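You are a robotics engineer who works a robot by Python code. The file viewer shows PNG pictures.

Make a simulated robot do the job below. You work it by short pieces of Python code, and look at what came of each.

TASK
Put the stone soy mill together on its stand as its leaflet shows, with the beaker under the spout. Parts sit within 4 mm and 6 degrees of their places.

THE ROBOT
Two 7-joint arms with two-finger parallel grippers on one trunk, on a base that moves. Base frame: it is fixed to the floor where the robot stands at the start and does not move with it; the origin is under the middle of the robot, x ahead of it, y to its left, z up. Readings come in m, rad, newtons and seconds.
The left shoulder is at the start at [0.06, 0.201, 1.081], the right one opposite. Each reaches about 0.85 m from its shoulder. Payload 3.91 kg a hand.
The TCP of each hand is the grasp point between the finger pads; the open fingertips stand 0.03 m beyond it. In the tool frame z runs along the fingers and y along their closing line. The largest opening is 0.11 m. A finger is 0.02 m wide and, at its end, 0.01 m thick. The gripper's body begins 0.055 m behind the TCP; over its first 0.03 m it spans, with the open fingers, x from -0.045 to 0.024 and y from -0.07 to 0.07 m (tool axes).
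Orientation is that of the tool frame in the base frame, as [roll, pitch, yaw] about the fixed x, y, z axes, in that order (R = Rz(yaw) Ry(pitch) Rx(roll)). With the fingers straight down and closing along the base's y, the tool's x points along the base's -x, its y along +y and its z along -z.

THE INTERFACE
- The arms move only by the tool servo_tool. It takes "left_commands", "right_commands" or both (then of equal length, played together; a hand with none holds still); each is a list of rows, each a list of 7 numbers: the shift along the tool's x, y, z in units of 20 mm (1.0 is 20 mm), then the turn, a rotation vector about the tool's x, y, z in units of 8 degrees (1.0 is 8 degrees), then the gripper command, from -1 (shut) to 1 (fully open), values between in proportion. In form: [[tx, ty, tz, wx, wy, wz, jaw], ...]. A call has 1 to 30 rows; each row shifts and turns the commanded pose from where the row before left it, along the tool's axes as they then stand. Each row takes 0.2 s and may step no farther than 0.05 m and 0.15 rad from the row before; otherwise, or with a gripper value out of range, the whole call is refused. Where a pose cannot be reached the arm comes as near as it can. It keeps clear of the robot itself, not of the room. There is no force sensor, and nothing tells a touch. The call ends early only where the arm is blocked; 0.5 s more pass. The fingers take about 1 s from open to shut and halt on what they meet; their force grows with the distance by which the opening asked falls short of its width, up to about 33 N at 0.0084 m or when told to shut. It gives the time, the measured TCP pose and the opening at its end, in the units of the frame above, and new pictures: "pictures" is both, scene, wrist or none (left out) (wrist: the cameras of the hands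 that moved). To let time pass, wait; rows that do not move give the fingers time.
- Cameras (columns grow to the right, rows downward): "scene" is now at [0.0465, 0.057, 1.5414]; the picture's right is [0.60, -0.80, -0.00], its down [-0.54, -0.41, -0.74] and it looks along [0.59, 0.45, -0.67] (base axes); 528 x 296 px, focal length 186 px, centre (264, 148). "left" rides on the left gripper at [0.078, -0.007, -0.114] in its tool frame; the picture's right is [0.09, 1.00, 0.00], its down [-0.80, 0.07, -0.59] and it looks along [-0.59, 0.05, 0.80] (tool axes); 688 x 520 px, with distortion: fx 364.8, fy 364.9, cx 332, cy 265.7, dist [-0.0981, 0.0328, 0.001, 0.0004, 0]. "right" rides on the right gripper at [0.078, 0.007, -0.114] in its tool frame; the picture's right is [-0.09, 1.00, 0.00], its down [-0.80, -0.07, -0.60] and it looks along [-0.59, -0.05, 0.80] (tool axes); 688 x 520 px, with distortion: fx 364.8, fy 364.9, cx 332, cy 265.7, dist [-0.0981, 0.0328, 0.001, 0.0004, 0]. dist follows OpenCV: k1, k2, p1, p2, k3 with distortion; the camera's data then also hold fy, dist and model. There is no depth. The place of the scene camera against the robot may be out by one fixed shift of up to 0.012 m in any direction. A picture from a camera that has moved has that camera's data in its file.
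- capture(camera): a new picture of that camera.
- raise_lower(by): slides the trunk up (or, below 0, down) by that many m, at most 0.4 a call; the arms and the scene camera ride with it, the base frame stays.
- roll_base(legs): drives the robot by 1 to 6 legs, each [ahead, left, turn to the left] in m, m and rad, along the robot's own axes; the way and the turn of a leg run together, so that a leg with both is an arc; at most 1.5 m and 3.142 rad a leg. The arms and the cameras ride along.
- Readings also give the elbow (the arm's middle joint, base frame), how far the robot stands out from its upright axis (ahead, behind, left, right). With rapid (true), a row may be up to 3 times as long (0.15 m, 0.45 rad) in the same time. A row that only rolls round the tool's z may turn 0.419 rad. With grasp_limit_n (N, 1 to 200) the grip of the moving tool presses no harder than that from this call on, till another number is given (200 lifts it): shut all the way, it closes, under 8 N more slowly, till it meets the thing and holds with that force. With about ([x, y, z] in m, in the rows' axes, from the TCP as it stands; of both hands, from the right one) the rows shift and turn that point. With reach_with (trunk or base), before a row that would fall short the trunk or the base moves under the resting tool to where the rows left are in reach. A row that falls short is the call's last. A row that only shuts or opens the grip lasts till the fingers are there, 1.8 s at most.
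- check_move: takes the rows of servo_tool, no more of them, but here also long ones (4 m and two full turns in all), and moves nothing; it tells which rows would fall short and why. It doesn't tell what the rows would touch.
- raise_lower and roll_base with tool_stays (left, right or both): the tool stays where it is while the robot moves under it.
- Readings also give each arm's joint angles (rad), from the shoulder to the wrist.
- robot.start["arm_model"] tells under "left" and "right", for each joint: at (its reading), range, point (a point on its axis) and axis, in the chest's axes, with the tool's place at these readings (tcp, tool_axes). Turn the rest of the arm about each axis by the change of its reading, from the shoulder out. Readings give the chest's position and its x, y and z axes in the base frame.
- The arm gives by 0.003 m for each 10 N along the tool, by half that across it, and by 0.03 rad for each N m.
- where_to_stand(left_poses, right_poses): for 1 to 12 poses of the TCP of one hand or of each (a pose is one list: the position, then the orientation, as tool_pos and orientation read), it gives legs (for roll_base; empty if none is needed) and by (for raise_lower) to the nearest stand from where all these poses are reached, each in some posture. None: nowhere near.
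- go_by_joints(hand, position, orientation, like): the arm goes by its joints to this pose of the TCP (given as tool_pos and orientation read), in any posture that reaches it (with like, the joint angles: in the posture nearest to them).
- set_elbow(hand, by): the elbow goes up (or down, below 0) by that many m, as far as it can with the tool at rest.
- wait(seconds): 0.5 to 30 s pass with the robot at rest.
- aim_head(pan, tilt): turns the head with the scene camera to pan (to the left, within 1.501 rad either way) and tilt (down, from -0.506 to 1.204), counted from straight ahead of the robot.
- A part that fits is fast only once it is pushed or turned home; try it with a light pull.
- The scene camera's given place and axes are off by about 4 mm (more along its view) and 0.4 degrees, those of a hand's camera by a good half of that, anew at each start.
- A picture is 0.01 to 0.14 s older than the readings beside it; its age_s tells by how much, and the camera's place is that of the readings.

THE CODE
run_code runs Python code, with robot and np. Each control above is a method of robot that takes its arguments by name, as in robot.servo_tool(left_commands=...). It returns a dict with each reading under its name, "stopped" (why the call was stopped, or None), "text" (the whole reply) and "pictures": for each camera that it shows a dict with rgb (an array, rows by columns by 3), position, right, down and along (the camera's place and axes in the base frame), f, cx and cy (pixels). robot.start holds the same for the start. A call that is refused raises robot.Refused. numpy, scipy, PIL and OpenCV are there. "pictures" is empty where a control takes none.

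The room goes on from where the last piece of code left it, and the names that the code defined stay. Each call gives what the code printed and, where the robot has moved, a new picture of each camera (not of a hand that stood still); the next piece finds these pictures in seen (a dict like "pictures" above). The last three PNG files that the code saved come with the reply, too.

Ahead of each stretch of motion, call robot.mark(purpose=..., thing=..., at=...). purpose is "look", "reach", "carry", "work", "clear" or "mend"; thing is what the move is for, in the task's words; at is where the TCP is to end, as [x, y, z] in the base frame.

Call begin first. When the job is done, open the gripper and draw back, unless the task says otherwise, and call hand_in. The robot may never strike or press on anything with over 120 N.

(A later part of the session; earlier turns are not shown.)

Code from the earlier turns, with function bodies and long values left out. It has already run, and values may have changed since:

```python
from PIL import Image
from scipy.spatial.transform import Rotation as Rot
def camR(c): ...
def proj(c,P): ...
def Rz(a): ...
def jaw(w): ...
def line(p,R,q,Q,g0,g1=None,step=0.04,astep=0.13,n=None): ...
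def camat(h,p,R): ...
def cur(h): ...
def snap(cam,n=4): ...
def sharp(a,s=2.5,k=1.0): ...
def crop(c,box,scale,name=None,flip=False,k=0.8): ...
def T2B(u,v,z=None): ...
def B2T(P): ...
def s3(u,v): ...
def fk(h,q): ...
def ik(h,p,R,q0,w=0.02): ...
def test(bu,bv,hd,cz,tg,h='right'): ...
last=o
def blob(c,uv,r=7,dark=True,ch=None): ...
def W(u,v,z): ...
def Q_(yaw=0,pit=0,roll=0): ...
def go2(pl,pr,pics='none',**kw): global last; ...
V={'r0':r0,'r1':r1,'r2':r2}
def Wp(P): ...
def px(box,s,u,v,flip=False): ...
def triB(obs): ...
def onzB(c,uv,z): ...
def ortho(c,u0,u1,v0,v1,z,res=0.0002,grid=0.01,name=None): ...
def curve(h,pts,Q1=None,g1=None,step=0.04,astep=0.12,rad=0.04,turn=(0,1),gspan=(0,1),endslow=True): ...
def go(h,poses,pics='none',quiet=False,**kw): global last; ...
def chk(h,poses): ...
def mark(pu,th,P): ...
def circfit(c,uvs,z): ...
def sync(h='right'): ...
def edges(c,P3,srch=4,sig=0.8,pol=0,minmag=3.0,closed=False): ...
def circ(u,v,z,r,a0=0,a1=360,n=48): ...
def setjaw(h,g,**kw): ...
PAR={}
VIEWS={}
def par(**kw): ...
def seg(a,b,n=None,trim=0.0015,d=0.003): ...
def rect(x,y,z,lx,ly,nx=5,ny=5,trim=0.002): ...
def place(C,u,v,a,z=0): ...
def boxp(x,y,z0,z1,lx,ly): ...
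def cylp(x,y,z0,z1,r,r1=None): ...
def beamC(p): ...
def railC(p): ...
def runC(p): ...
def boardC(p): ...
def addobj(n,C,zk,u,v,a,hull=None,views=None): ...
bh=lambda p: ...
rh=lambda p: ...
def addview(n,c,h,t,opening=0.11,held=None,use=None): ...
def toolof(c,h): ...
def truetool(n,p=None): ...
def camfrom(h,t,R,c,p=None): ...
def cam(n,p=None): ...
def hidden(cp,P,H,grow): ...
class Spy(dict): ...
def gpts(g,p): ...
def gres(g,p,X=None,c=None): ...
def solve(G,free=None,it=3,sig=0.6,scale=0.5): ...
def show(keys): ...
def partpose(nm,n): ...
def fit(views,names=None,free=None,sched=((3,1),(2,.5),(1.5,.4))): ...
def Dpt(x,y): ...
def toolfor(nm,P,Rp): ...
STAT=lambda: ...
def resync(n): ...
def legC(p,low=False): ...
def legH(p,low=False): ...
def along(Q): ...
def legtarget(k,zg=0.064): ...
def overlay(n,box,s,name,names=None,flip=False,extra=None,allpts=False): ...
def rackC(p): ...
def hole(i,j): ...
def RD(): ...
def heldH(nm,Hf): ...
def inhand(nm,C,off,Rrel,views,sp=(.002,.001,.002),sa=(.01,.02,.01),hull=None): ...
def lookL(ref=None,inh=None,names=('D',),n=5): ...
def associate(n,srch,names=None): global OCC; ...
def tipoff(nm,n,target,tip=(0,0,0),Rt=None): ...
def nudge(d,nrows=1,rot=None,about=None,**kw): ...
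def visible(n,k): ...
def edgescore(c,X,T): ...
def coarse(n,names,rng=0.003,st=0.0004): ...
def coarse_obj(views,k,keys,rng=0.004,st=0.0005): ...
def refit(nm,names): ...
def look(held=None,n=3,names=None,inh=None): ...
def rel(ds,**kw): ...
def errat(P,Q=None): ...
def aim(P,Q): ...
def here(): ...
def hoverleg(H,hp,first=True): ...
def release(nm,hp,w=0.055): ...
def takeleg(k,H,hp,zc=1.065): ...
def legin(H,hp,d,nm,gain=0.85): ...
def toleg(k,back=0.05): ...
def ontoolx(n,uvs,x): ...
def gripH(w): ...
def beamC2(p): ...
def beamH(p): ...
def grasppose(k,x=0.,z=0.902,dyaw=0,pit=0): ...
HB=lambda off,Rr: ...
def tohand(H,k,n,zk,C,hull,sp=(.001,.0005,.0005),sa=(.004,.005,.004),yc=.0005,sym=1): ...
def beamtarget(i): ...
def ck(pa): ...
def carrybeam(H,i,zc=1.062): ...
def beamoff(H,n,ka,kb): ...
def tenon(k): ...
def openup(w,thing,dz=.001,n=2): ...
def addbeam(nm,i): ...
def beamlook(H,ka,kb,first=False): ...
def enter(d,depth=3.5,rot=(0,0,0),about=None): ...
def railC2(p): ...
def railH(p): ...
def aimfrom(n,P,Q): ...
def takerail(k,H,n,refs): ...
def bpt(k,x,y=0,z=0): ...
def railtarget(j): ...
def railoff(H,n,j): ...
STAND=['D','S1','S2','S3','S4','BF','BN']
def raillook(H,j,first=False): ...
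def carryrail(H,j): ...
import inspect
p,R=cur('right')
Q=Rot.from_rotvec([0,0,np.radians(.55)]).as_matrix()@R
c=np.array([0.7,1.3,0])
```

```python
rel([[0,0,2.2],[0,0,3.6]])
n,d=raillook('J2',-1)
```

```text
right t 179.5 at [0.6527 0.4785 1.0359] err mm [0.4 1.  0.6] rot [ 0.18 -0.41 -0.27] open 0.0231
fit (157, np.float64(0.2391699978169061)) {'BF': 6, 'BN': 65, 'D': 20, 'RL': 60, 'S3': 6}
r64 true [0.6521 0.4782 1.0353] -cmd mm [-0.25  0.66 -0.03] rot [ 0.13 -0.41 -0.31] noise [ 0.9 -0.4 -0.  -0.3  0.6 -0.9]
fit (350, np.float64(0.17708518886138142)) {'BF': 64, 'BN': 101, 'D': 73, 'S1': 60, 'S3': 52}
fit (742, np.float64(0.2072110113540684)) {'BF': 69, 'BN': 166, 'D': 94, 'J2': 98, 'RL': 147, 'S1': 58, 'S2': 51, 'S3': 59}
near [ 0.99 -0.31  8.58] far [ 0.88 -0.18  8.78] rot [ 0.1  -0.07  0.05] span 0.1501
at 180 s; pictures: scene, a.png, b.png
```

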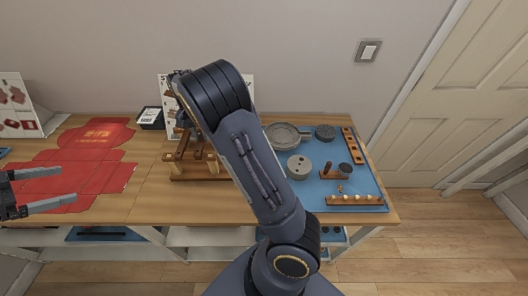

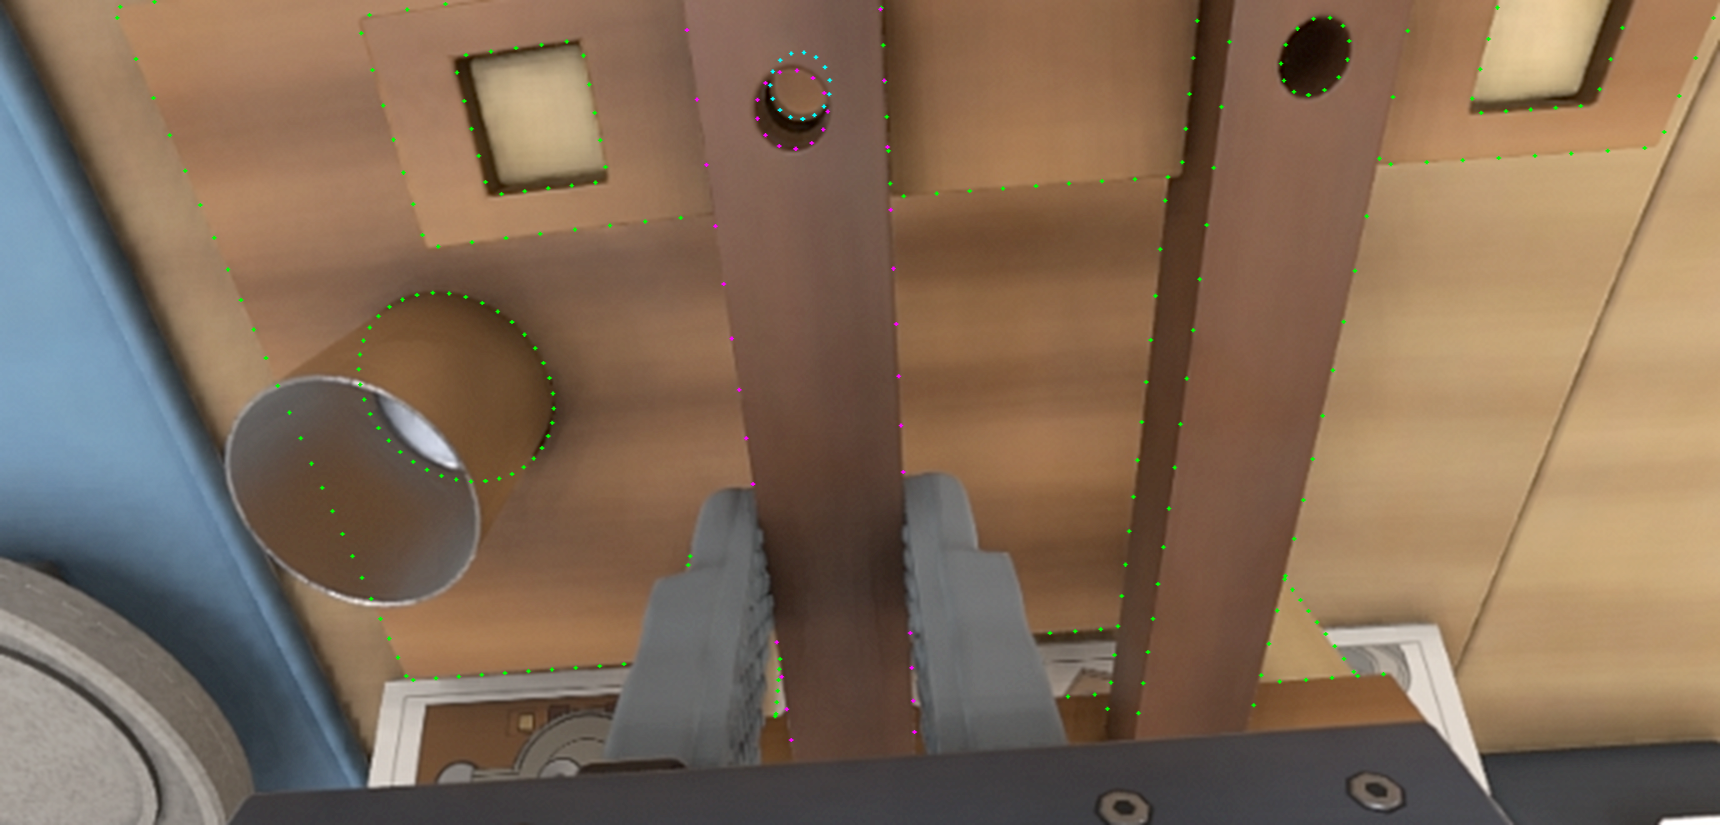

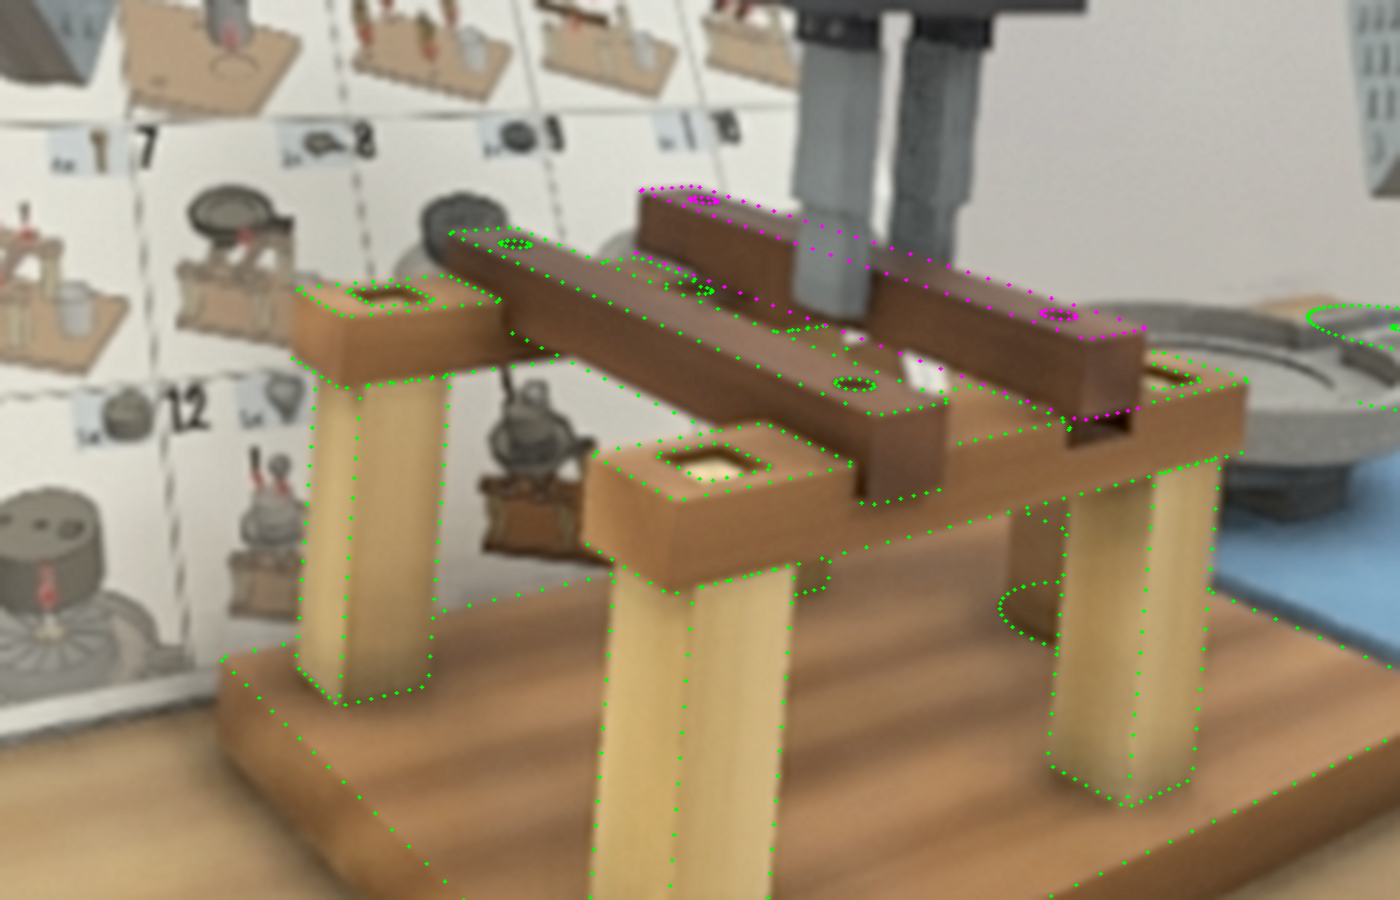

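```python
rel([[0,0,-1.5],[-0.1,0,-3.5],[-0.3,0,-6],[-0.4,0,-8],[-0.4,0,-9.3]])
n,d=raillook('J2',-1)
```

```text
right t 180.7 at [0.6515 0.4778 1.0295] err mm [-0.4  0.2  3.5] rot [ 0.48 -1.09 -0.33] open 0.0231
fit (153, np.float64(0.22390280050538286)) {'BF': 6, 'BN': 67, 'D': 22, 'RL': 52, 'S3': 6}
r65 true [0.651  0.4789 1.0308] -cmd mm [-0.93  1.3   4.77] rot [ 0.41 -1.1  -0.32] noise [-0.   0.2 -0.  -0.6  0.5  0.6]
fit (332, np.float64(0.1632290852855694)) {'BF': 57, 'BN': 91, 'D': 75, 'S1': 58, 'S3': 51}
fit (704, np.float64(0.21194342804333854)) {'BF': 64, 'BN': 163, 'D': 97, 'J2': 70, 'RL': 137, 'S1': 58, 'S2': 54, 'S3': 61}
near [0.1  0.41 3.27] far [-0.01  0.53  5.28] rot [ 0.39 -0.76  0.05] span 0.1501
at 181 s; pictures: scene, right, a.png, b.png
```

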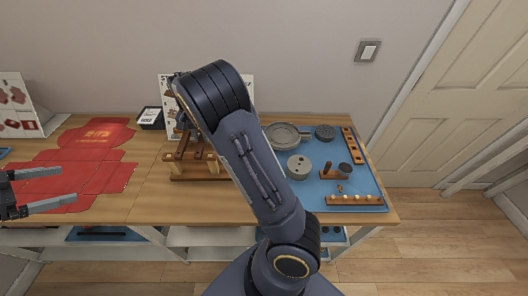

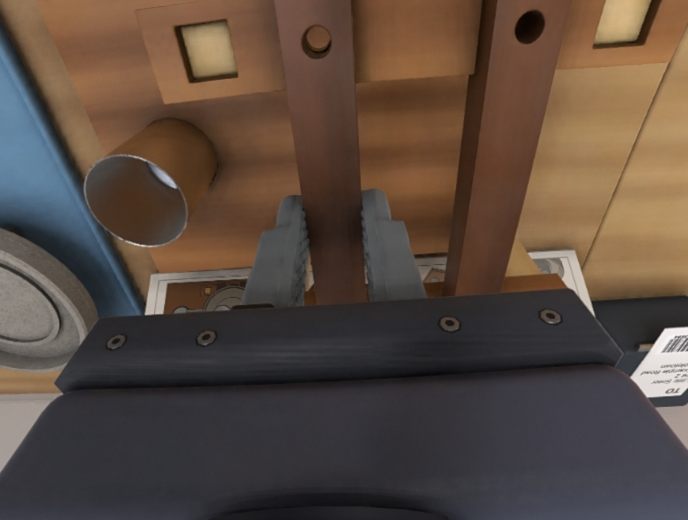

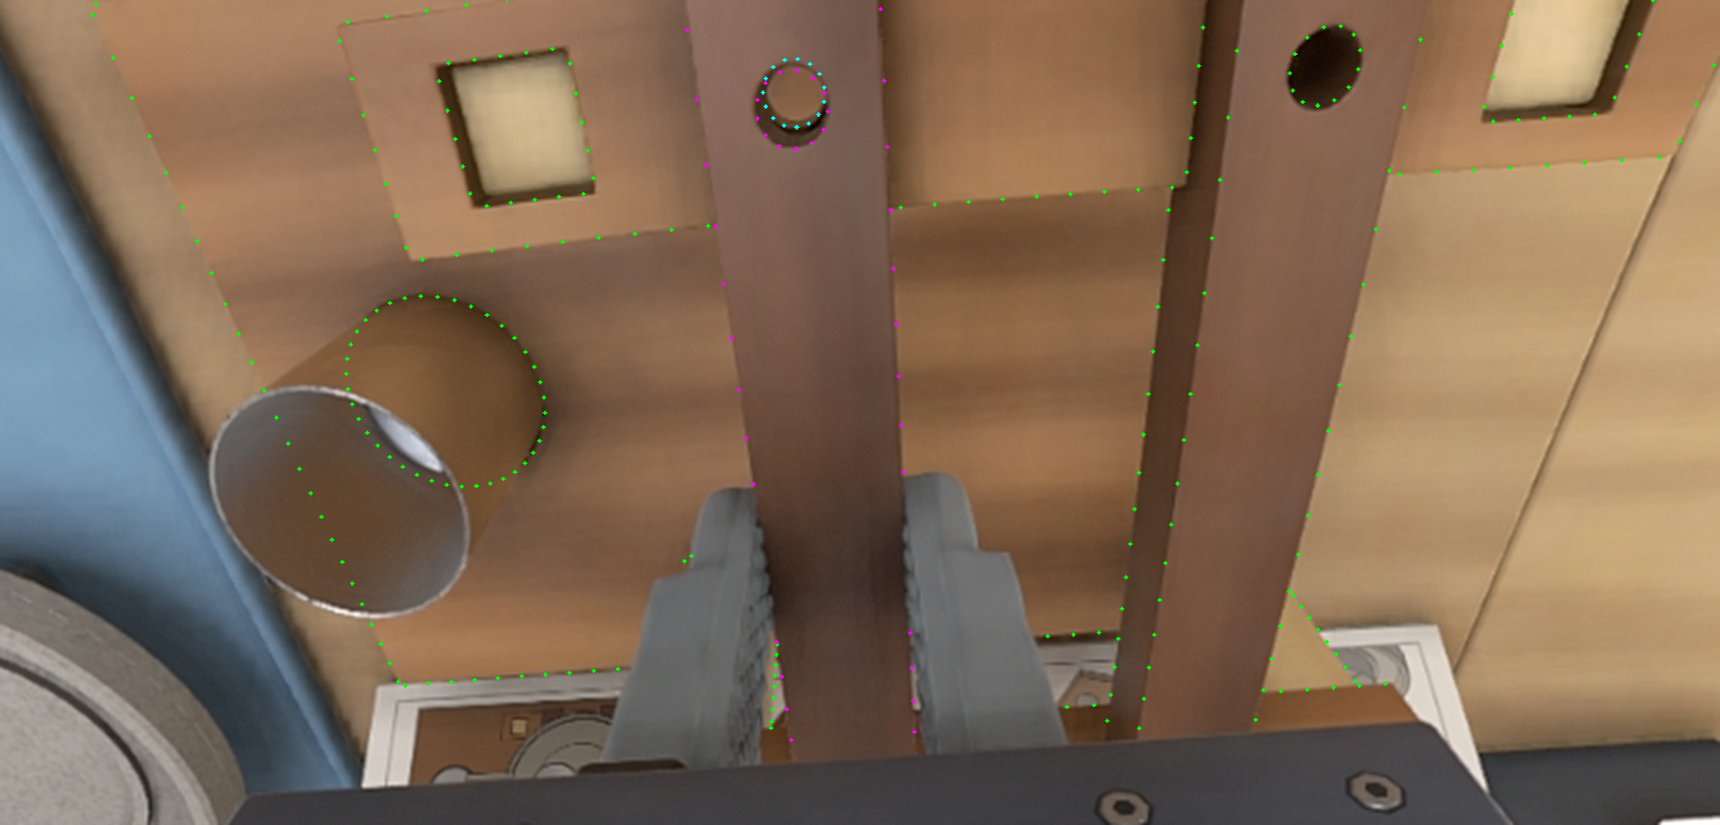

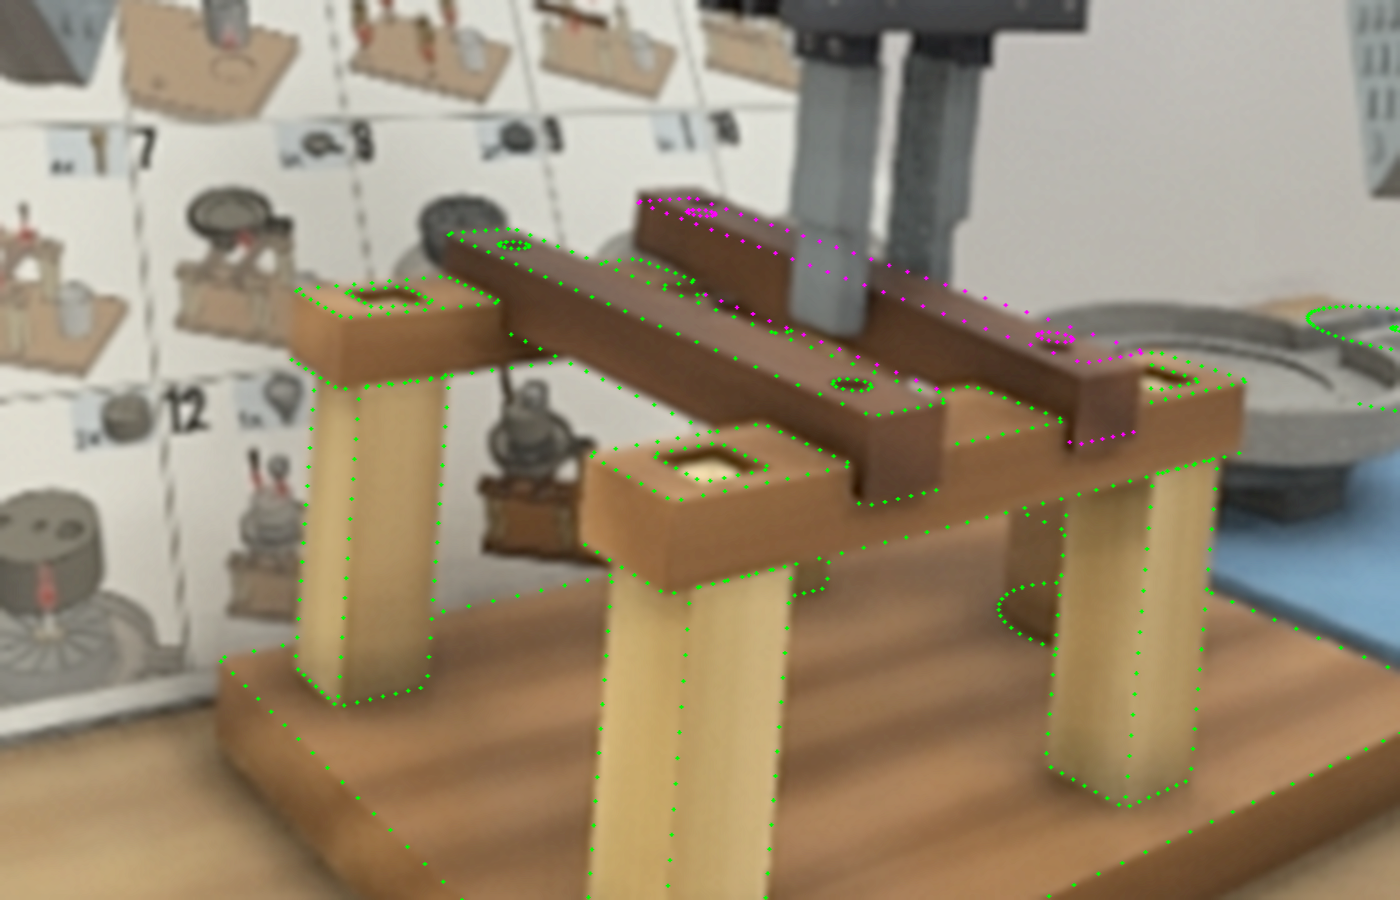

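```python
p,R=cur('right');Q=Rot.from_rotvec([0,0,np.radians(-.15)]).as_matrix()@R
go('right',[(p+Wp(np.array(c)/1000),Q,-1) for c in ([0,0,3],[0,-.4,5.3],[0,-.8,5.3],[0,-.8,3.5],[0,-.8,1.5],[0,-.7,-.5],[0,-.6,-2])])
n,d=raillook('J2',-1)
```

```text
right t 182.5 at [0.6521 0.4776 1.0268] err mm [0.2 0.7 2.8] rot [ 0.17  0.16 -0.12] open 0.0231
fit (143, np.float64(0.27314268636418654)) {'BN': 66, 'D': 19, 'RL': 52, 'S3': 6}
r66 true [0.6518 0.4781 1.0265] -cmd mm [-0.15  1.15  2.49] rot [ 0.16  0.24 -0.18] noise [ 0.6  0.3  0.2  0.1  1.9 -0.1]
fit (351, np.float64(0.1649118158303158)) {'BF': 65, 'BN': 102, 'D': 74, 'S1': 60, 'S3': 50}
fit (717, np.float64(0.22268405907879685)) {'BF': 65, 'BN': 169, 'D': 92, 'J2': 86, 'RL': 143, 'S1': 59, 'S2': 49, 'S3': 54}
near [ 0.48 -0.41  0.53] far [ 0.37 -0.35 -0.66] rot [0.13 0.46 0.02] span 0.1501
at 182 s; pictures: scene, right, a.png, b.png
```

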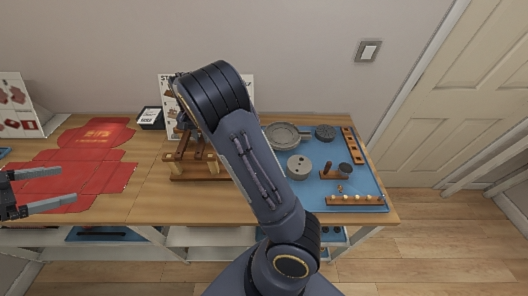

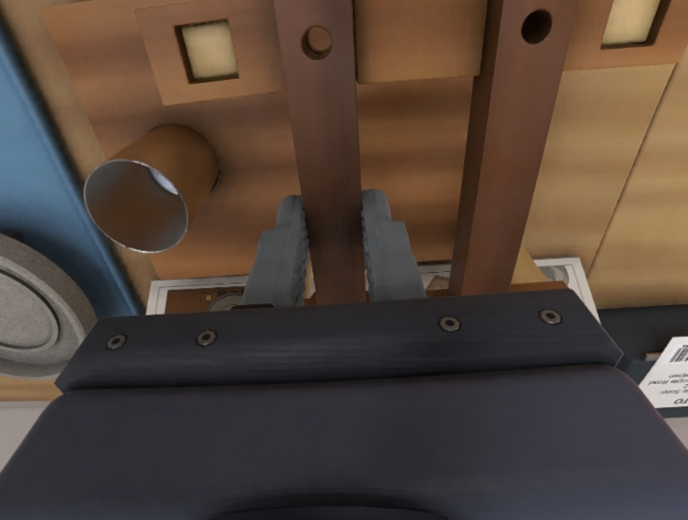

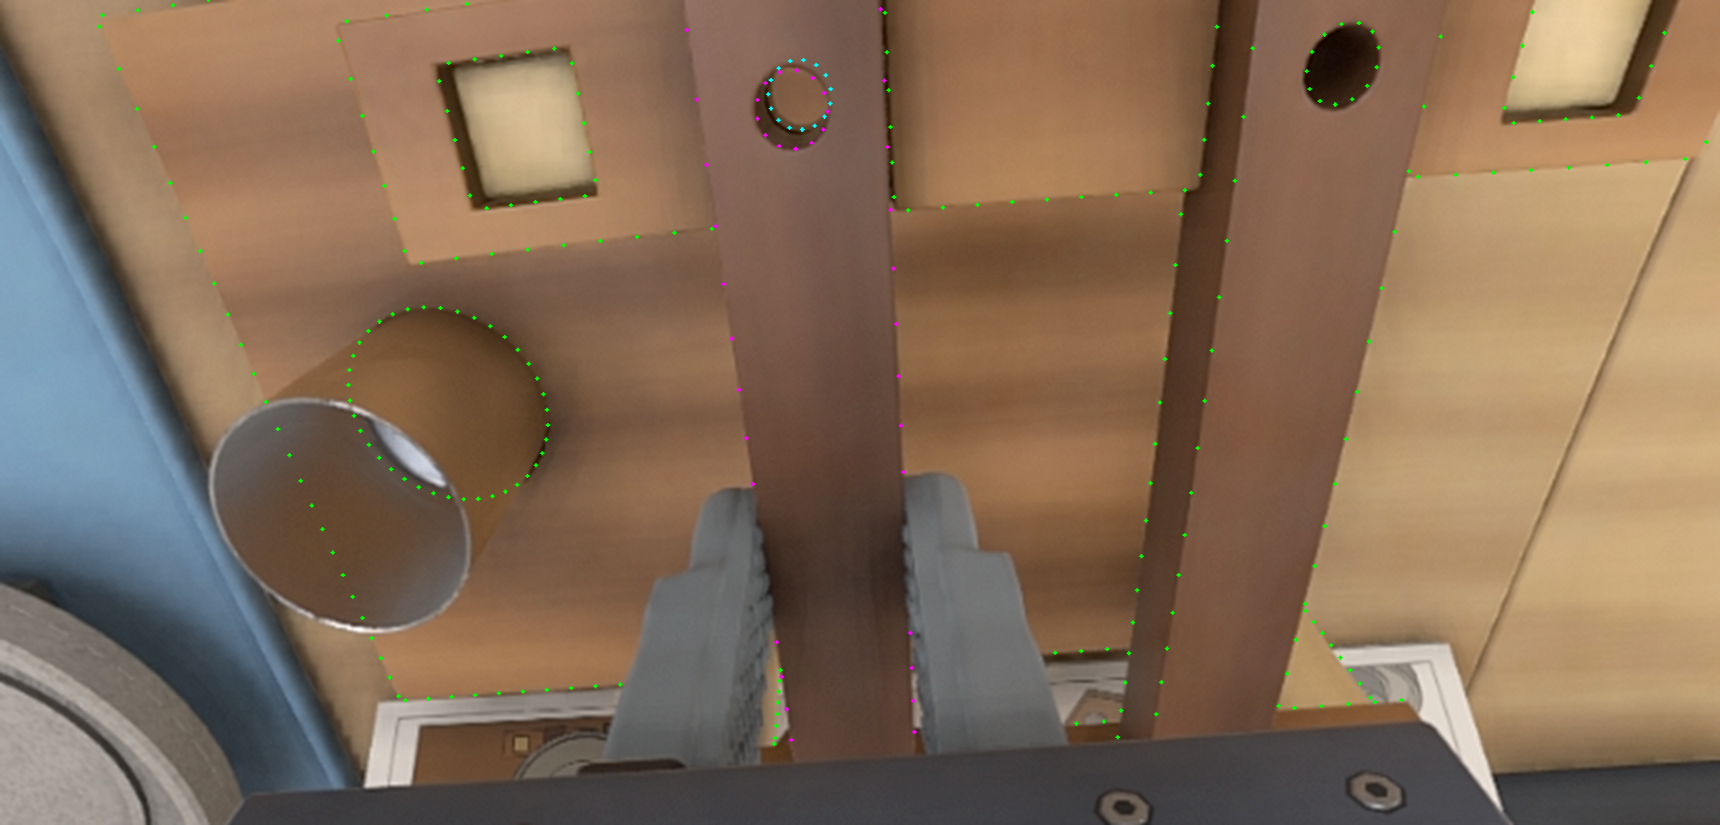

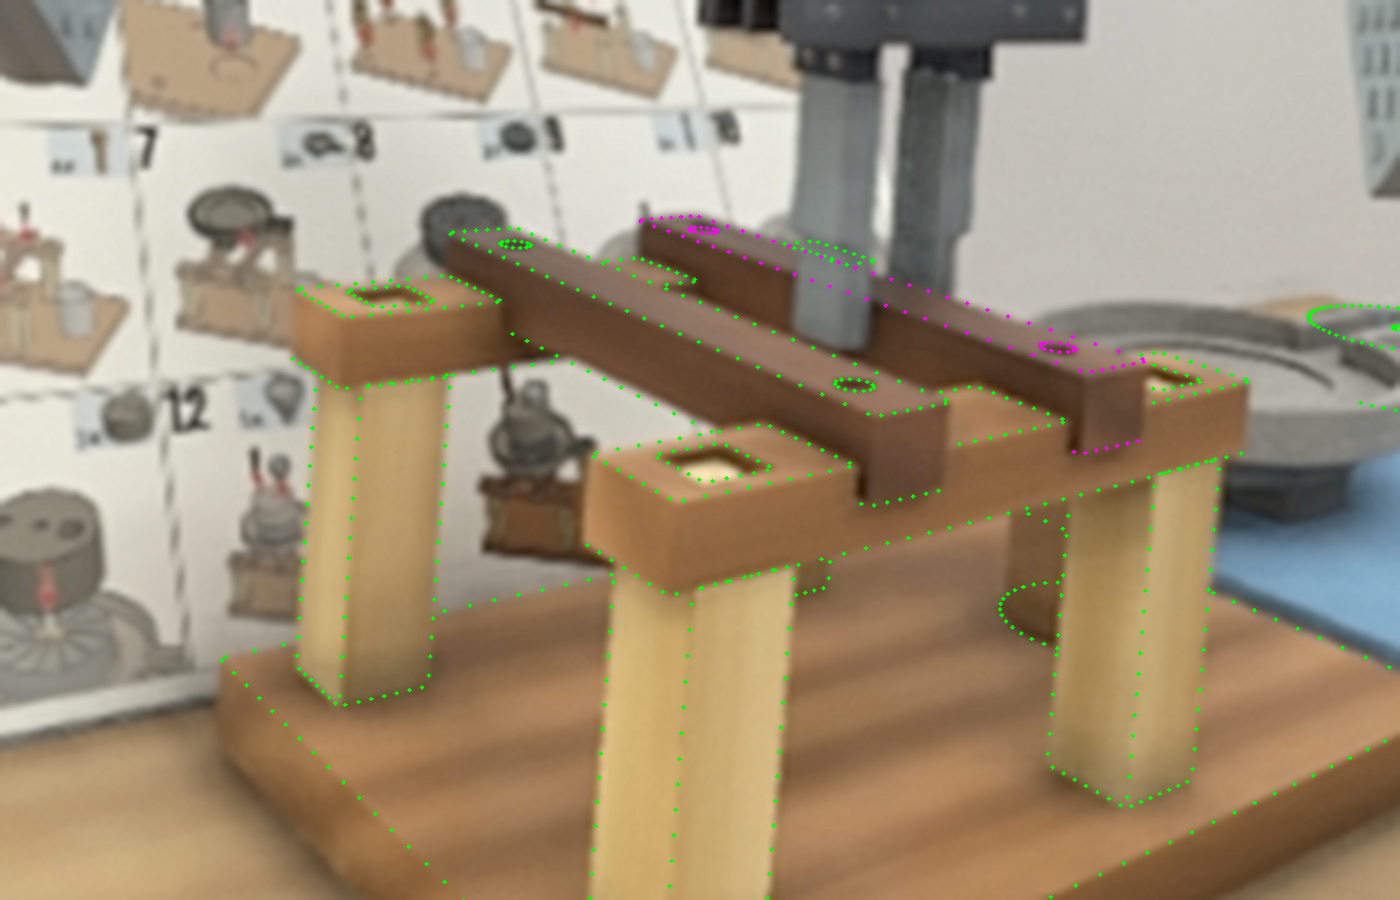

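```python
P,M=partpose('J2',n);print(P)
openup(0.036,'cross rail',dz=.003)
addobj('RR',railC2,'Rz_',(P[0],.0006),(P[1],.0006),np.degrees(np.arctan2(M[1,0],M[0,0])),railH,[last['clock']-.3,1e9])
STAND.append('RR')
n=look(names=STAND);fit([n],STAND,lambda k:k.startswith(n+'_') or k[:2]=='RR',((1.5,.4),(1.5,.4)));show(['RRu','RRv','RRa','RLu','RLv','RLa'])
for k,j in(('RL',1),('RR',-1)):
    c,Rr,a,b=railtarget(j);A=Rz(np.degrees(PAR[k+'a']));C=np.array([PAR[k+'u'],PAR[k+'v'],PAR['Rz_']])
    print(k,(C+A@[-.075,0,0]-a)*1000,(C+A@[.075,0,0]-b)*1000)
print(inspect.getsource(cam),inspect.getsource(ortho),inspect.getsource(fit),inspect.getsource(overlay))
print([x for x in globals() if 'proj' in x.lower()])
```

```text
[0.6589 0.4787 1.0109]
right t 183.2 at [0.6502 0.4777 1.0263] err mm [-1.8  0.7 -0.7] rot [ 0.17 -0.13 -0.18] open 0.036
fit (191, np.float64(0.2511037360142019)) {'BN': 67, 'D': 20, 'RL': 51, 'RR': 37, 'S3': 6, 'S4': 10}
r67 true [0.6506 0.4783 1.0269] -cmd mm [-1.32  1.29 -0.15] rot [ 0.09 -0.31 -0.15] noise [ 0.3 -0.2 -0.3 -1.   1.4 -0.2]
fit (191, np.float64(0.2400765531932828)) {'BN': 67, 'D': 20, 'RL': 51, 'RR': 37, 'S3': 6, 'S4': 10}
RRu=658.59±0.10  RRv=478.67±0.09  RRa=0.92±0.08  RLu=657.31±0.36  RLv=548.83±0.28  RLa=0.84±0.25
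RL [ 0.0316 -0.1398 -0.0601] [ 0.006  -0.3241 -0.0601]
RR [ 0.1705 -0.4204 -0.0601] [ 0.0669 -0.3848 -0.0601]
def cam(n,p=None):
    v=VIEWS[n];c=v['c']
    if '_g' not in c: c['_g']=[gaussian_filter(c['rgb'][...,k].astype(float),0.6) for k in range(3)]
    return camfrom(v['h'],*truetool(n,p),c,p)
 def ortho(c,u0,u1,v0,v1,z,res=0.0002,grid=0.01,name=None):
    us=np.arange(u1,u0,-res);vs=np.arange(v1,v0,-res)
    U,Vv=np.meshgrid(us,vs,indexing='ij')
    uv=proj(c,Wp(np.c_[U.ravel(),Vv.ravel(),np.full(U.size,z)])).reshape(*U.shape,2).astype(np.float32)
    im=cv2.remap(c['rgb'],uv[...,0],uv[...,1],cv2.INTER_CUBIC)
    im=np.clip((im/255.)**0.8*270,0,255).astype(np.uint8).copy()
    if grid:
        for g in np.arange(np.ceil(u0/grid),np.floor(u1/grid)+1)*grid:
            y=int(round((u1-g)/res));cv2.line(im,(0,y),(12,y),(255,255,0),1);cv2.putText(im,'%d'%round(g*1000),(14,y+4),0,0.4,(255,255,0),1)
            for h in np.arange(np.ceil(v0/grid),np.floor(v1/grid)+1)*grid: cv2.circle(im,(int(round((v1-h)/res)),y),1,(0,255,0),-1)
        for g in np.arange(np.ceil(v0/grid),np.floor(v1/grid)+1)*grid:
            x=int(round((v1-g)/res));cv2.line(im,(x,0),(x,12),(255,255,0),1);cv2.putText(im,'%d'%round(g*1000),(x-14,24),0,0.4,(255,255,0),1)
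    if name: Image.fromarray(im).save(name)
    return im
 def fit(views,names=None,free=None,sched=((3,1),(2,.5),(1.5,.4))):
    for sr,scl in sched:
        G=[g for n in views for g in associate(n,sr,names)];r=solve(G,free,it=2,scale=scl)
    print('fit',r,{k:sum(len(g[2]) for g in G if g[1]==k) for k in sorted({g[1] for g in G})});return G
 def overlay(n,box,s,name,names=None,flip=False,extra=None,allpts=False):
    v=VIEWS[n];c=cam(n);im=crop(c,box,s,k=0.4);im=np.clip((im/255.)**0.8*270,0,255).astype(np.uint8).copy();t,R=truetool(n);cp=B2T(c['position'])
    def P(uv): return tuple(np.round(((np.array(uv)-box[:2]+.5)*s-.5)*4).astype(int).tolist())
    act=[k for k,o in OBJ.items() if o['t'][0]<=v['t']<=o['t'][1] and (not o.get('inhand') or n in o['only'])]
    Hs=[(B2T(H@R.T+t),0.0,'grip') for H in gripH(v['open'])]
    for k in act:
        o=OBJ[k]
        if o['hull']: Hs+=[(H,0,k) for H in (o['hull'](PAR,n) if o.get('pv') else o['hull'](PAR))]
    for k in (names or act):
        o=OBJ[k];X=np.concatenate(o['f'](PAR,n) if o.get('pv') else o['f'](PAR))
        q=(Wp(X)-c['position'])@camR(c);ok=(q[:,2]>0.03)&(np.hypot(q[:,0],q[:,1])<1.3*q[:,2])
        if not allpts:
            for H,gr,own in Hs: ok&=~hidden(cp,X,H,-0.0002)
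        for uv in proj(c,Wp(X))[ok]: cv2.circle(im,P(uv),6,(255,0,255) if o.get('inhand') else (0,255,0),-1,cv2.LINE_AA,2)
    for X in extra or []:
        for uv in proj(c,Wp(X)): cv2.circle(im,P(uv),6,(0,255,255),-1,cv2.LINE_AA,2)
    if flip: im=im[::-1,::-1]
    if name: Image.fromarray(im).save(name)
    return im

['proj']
at 183 s; pictures: scene, right
```

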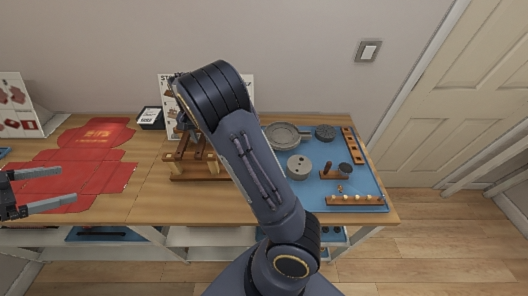

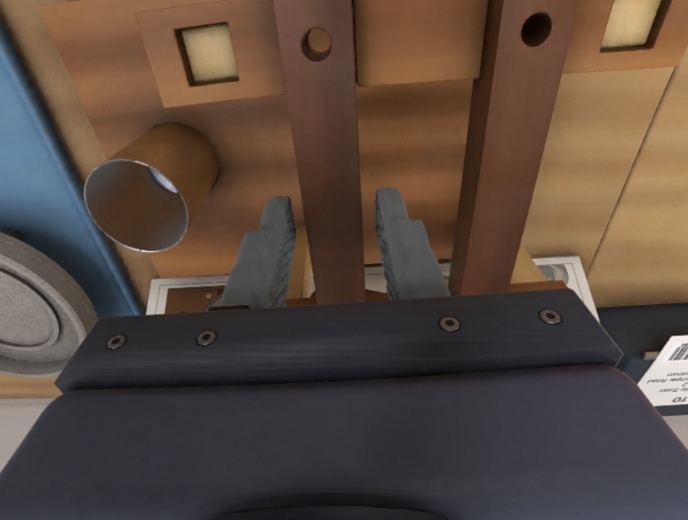

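```python
pts=np.array([[0.463,v,0.9] for v in(-0.005,-0.05,-0.095,-0.14,-0.184)]+[[0.516,-0.057,0.88]])
for n_ in VIEWS:
    c=cam(n_);q=(Wp(pts)-c['position'])@camR(c);uv=proj(c,Wp(pts))
    ok=(q[:,2]>0.03)&(np.hypot(q[:,0],q[:,1])<1.3*q[:,2])&(uv[:,0]>0)&(uv[:,0]<688)&(uv[:,1]>0)&(uv[:,1]<(310 if VIEWS[n_]['h']=='right' else 520))
    if ok.any(): print(n_,ok.astype(int),B2T(c['position']).round(3),uv[ok].round(0).tolist())
print([k for k in V if k not in VIEWS])
```

```text
r0 [1 1 1 1 1 1] [ 0.27  -0.129  1.325] [[479.0, 153.0], [442.0, 163.0], [406.0, 173.0], [370.0, 183.0], [337.0, 192.0], [438.0, 195.0]]
r1 [1 1 1 1 1 1] [ 0.387 -0.052  1.295] [[384.0, 231.0], [343.0, 230.0], [302.0, 230.0], [262.0, 229.0], [223.0, 229.0], [336.0, 271.0]]
r2 [1 1 1 1 1 1] [ 0.384 -0.052  1.294] [[386.0, 231.0], [345.0, 231.0], [304.0, 230.0], [264.0, 230.0], [225.0, 230.0], [339.0, 271.0]]
r3 [0 0 0 0 0 1] [ 0.499 -0.04   1.227] [[314.0, 33.0]]
l0 [1 1 0 0 0 1] [0.388 0.261 1.241] [[75.0, 145.0], [35.0, 152.0], [68.0, 192.0]]
l1 [1 1 1 1 1 1] [0.27  0.832 1.132] [[54.0, 108.0], [47.0, 113.0], [41.0, 117.0], [35.0, 121.0], [30.0, 124.0], [77.0, 112.0]]
s15 [1 1 1 1 1 1] [0.269 0.833 1.132] [[54.0, 108.0], [47.0, 112.0], [41.0, 117.0], [36.0, 120.0], [31.0, 124.0], [77.0, 112.0]]
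s16 [1 1 1 1 1 1] [0.27  0.833 1.132] [[54.0, 108.0], [47.0, 112.0], [41.0, 117.0], [36.0, 120.0], [31.0, 124.0], [77.0, 112.0]]
s19 [1 1 1 1 1 1] [0.269 0.832 1.132] [[54.0, 108.0], [48.0, 112.0], [41.0, 117.0], [36.0, 120.0], [31.0, 124.0], [77.0, 112.0]]
s21 [1 1 1 1 1 1] [0.27  0.833 1.132] [[54.0, 108.0], [47.0, 112.0], [41.0, 116.0], [36.0, 120.0], [30.0, 124.0], [77.0, 112.0]]
s25 [1 1 1 1 1 1] [0.27  0.832 1.133] [[54.0, 108.0], [47.0, 112.0], [41.0, 117.0], [35.0, 121.0], [30.0, 124.0], [77.0, 112.0]]
s27 [1 1 1 1 1 1] [0.27  0.832 1.133] [[54.0, 108.0], [47.0, 112.0], [41.0, 117.0], [35.0, 121.0], [30.0, 124.0], [77.0, 112.0]]
s33 [1 1 1 1 1 1] [0.269 0.833 1.131] [[54.0, 107.0], [47.0, 112.0], [41.0, 116.0], [36.0, 120.0], [30.0, 123.0], [77.0, 111.0]]
s36 [1 1 1 1 1 1] [0.27  0.832 1.132] [[53.0, 107.0], [47.0, 112.0], [41.0, 116.0], [35.0, 120.0], [30.0, 123.0], [76.0, 111.0]]
s38 [1 1 1 1 1 1] [0.269 0.833 1.132] [[54.0, 107.0], [47.0, 112.0], [41.0, 116.0], [35.0, 120.0], [30.0, 123.0], [77.0, 111.0]]
s41 [1 1 1 1 1 1] [0.27  0.832 1.132] [[53.0, 107.0], [47.0, 112.0], [41.0, 116.0], [35.0, 120.0], [30.0, 123.0], [76.0, 111.0]]
s43 [1 1 1 1 1 1] [0.269 0.832 1.132] [[53.0, 107.0], [47.0, 112.0], [41.0, 116.0], [35.0, 120.0], [30.0, 123.0], [76.0, 111.0]]
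s44 [1 1 1 1 1 1] [0.27  0.832 1.132] [[53.0, 107.0], [46.0, 112.0], [40.0, 116.0], [35.0, 120.0], [30.0, 123.0], [76.0, 111.0]]
s45 [1 1 1 1 1 1] [0.269 0.832 1.132] [[53.0, 107.0], [47.0, 112.0], [41.0, 116.0], [35.0, 120.0], [30.0, 123.0], [76.0, 111.0]]
s47 [1 1 1 1 1 1] [0.271 0.832 1.131] [[53.0, 107.0], [47.0, 112.0], [41.0, 116.0], [35.0, 120.0], [30.0, 123.0], [76.0, 111.0]]
s49 [1 1 1 1 1 1] [0.269 0.832 1.131] [[53.0, 107.0], [47.0, 112.0], [41.0, 116.0], [35.0, 120.0], [30.0, 123.0], [76.0, 111.0]]
s50 [1 1 1 1 1 1] [0.268 0.832 1.131] [[53.0, 107.0], [47.0, 112.0], [41.0, 116.0], [35.0, 120.0], [30.0, 123.0], [76.0, 111.0]]
s51 [1 1 1 1 1 1] [0.268 0.832 1.132] [[54.0, 107.0], [47.0, 112.0], [41.0, 116.0], [35.0, 120.0], [30.0, 123.0], [77.0, 111.0]]
s52 [1 1 1 1 1 1] [0.269 0.832 1.132] [[53.0, 107.0], [47.0, 112.0], [41.0, 116.0], [35.0, 120.0], [30.0, 123.0], [76.0, 111.0]]
s54 [1 1 1 1 1 1] [0.269 0.832 1.132] [[53.0, 107.0], [47.0, 112.0], [41.0, 116.0], [35.0, 120.0], [30.0, 123.0], [76.0, 111.0]]
s55 [1 1 1 1 1 1] [0.269 0.832 1.131] [[53.0, 107.0], [47.0, 112.0], [41.0, 116.0], [35.0, 120.0], [30.0, 123.0], [76.0, 111.0]]
s56 [1 1 1 1 1 1] [0.269 0.832 1.131] [[53.0, 107.0], [47.0, 112.0], [41.0, 116.0], [35.0, 120.0], [30.0, 123.0], [76.0, 111.0]]
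s57 [1 1 1 1 1 1] [0.269 0.832 1.131] [[53.0, 107.0], [47.0, 111.0], [40.0, 116.0], [35.0, 120.0], [30.0, 123.0], [76.0, 111.0]]
s58 [1 1 1 1 1 1] [0.269 0.832 1.131] [[53.0, 107.0], [47.0, 112.0], [41.0, 116.0], [35.0, 120.0], [30.0, 123.0], [76.0, 111.0]]
s60 [1 1 1 1 1 1] [0.269 0.832 1.132] [[53.0, 107.0], [47.0, 112.0], [41.0, 116.0], [35.0, 120.0], [30.0, 123.0], [76.0, 111.0]]
s61 [1 1 1 1 1 1] [0.269 0.833 1.132] [[54.0, 107.0], [47.0, 112.0], [41.0, 116.0], [36.0, 120.0], [31.0, 123.0], [77.0, 111.0]]
s62 [1 1 1 1 1 1] [0.268 0.832 1.132] [[54.0, 107.0], [47.0, 112.0], [41.0, 116.0], [36.0, 120.0], [31.0, 123.0], [77.0, 111.0]]
s63 [1 1 1 1 1 1] [0.269 0.832 1.132] [[53.0, 107.0], [47.0, 112.0], [41.0, 116.0], [35.0, 120.0], [30.0, 123.0], [76.0, 111.0]]
s64 [1 1 1 1 1 1] [0.27  0.833 1.132] [[54.0, 107.0], [47.0, 112.0], [41.0, 116.0], [35.0, 120.0], [30.0, 123.0], [77.0, 111.0]]
s65 [1 1 1 1 1 1] [0.268 0.832 1.132] [[54.0, 107.0], [47.0, 112.0], [41.0, 116.0], [36.0, 120.0], [30.0, 123.0], [77.0, 111.0]]
s66 [1 1 1 1 1 1] [0.269 0.832 1.132] [[54.0, 107.0], [47.0, 112.0], [41.0, 116.0], [35.0, 120.0], [30.0, 123.0], [76.0, 111.0]]
[]
at 183 s; pictures: none, as the robot has not moved
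```

```python
a=crop(cam('r1'),(190,190,430,310),6,None,flip=True);b=crop(cam('r0'),(310,120,510,220),7.2,None,flip=True)
Image.fromarray(np.vstack([a,b[:,:a.shape[1]]])).save('a.png')
crop(cam('s60'),(10,85,110,145),14,'b.png',flip=True)
crop(cam('l0'),(10,110,150,230),9,'c.png',flip=True)
```

```text
at 183 s; pictures: a.png, b.png, c.png
```

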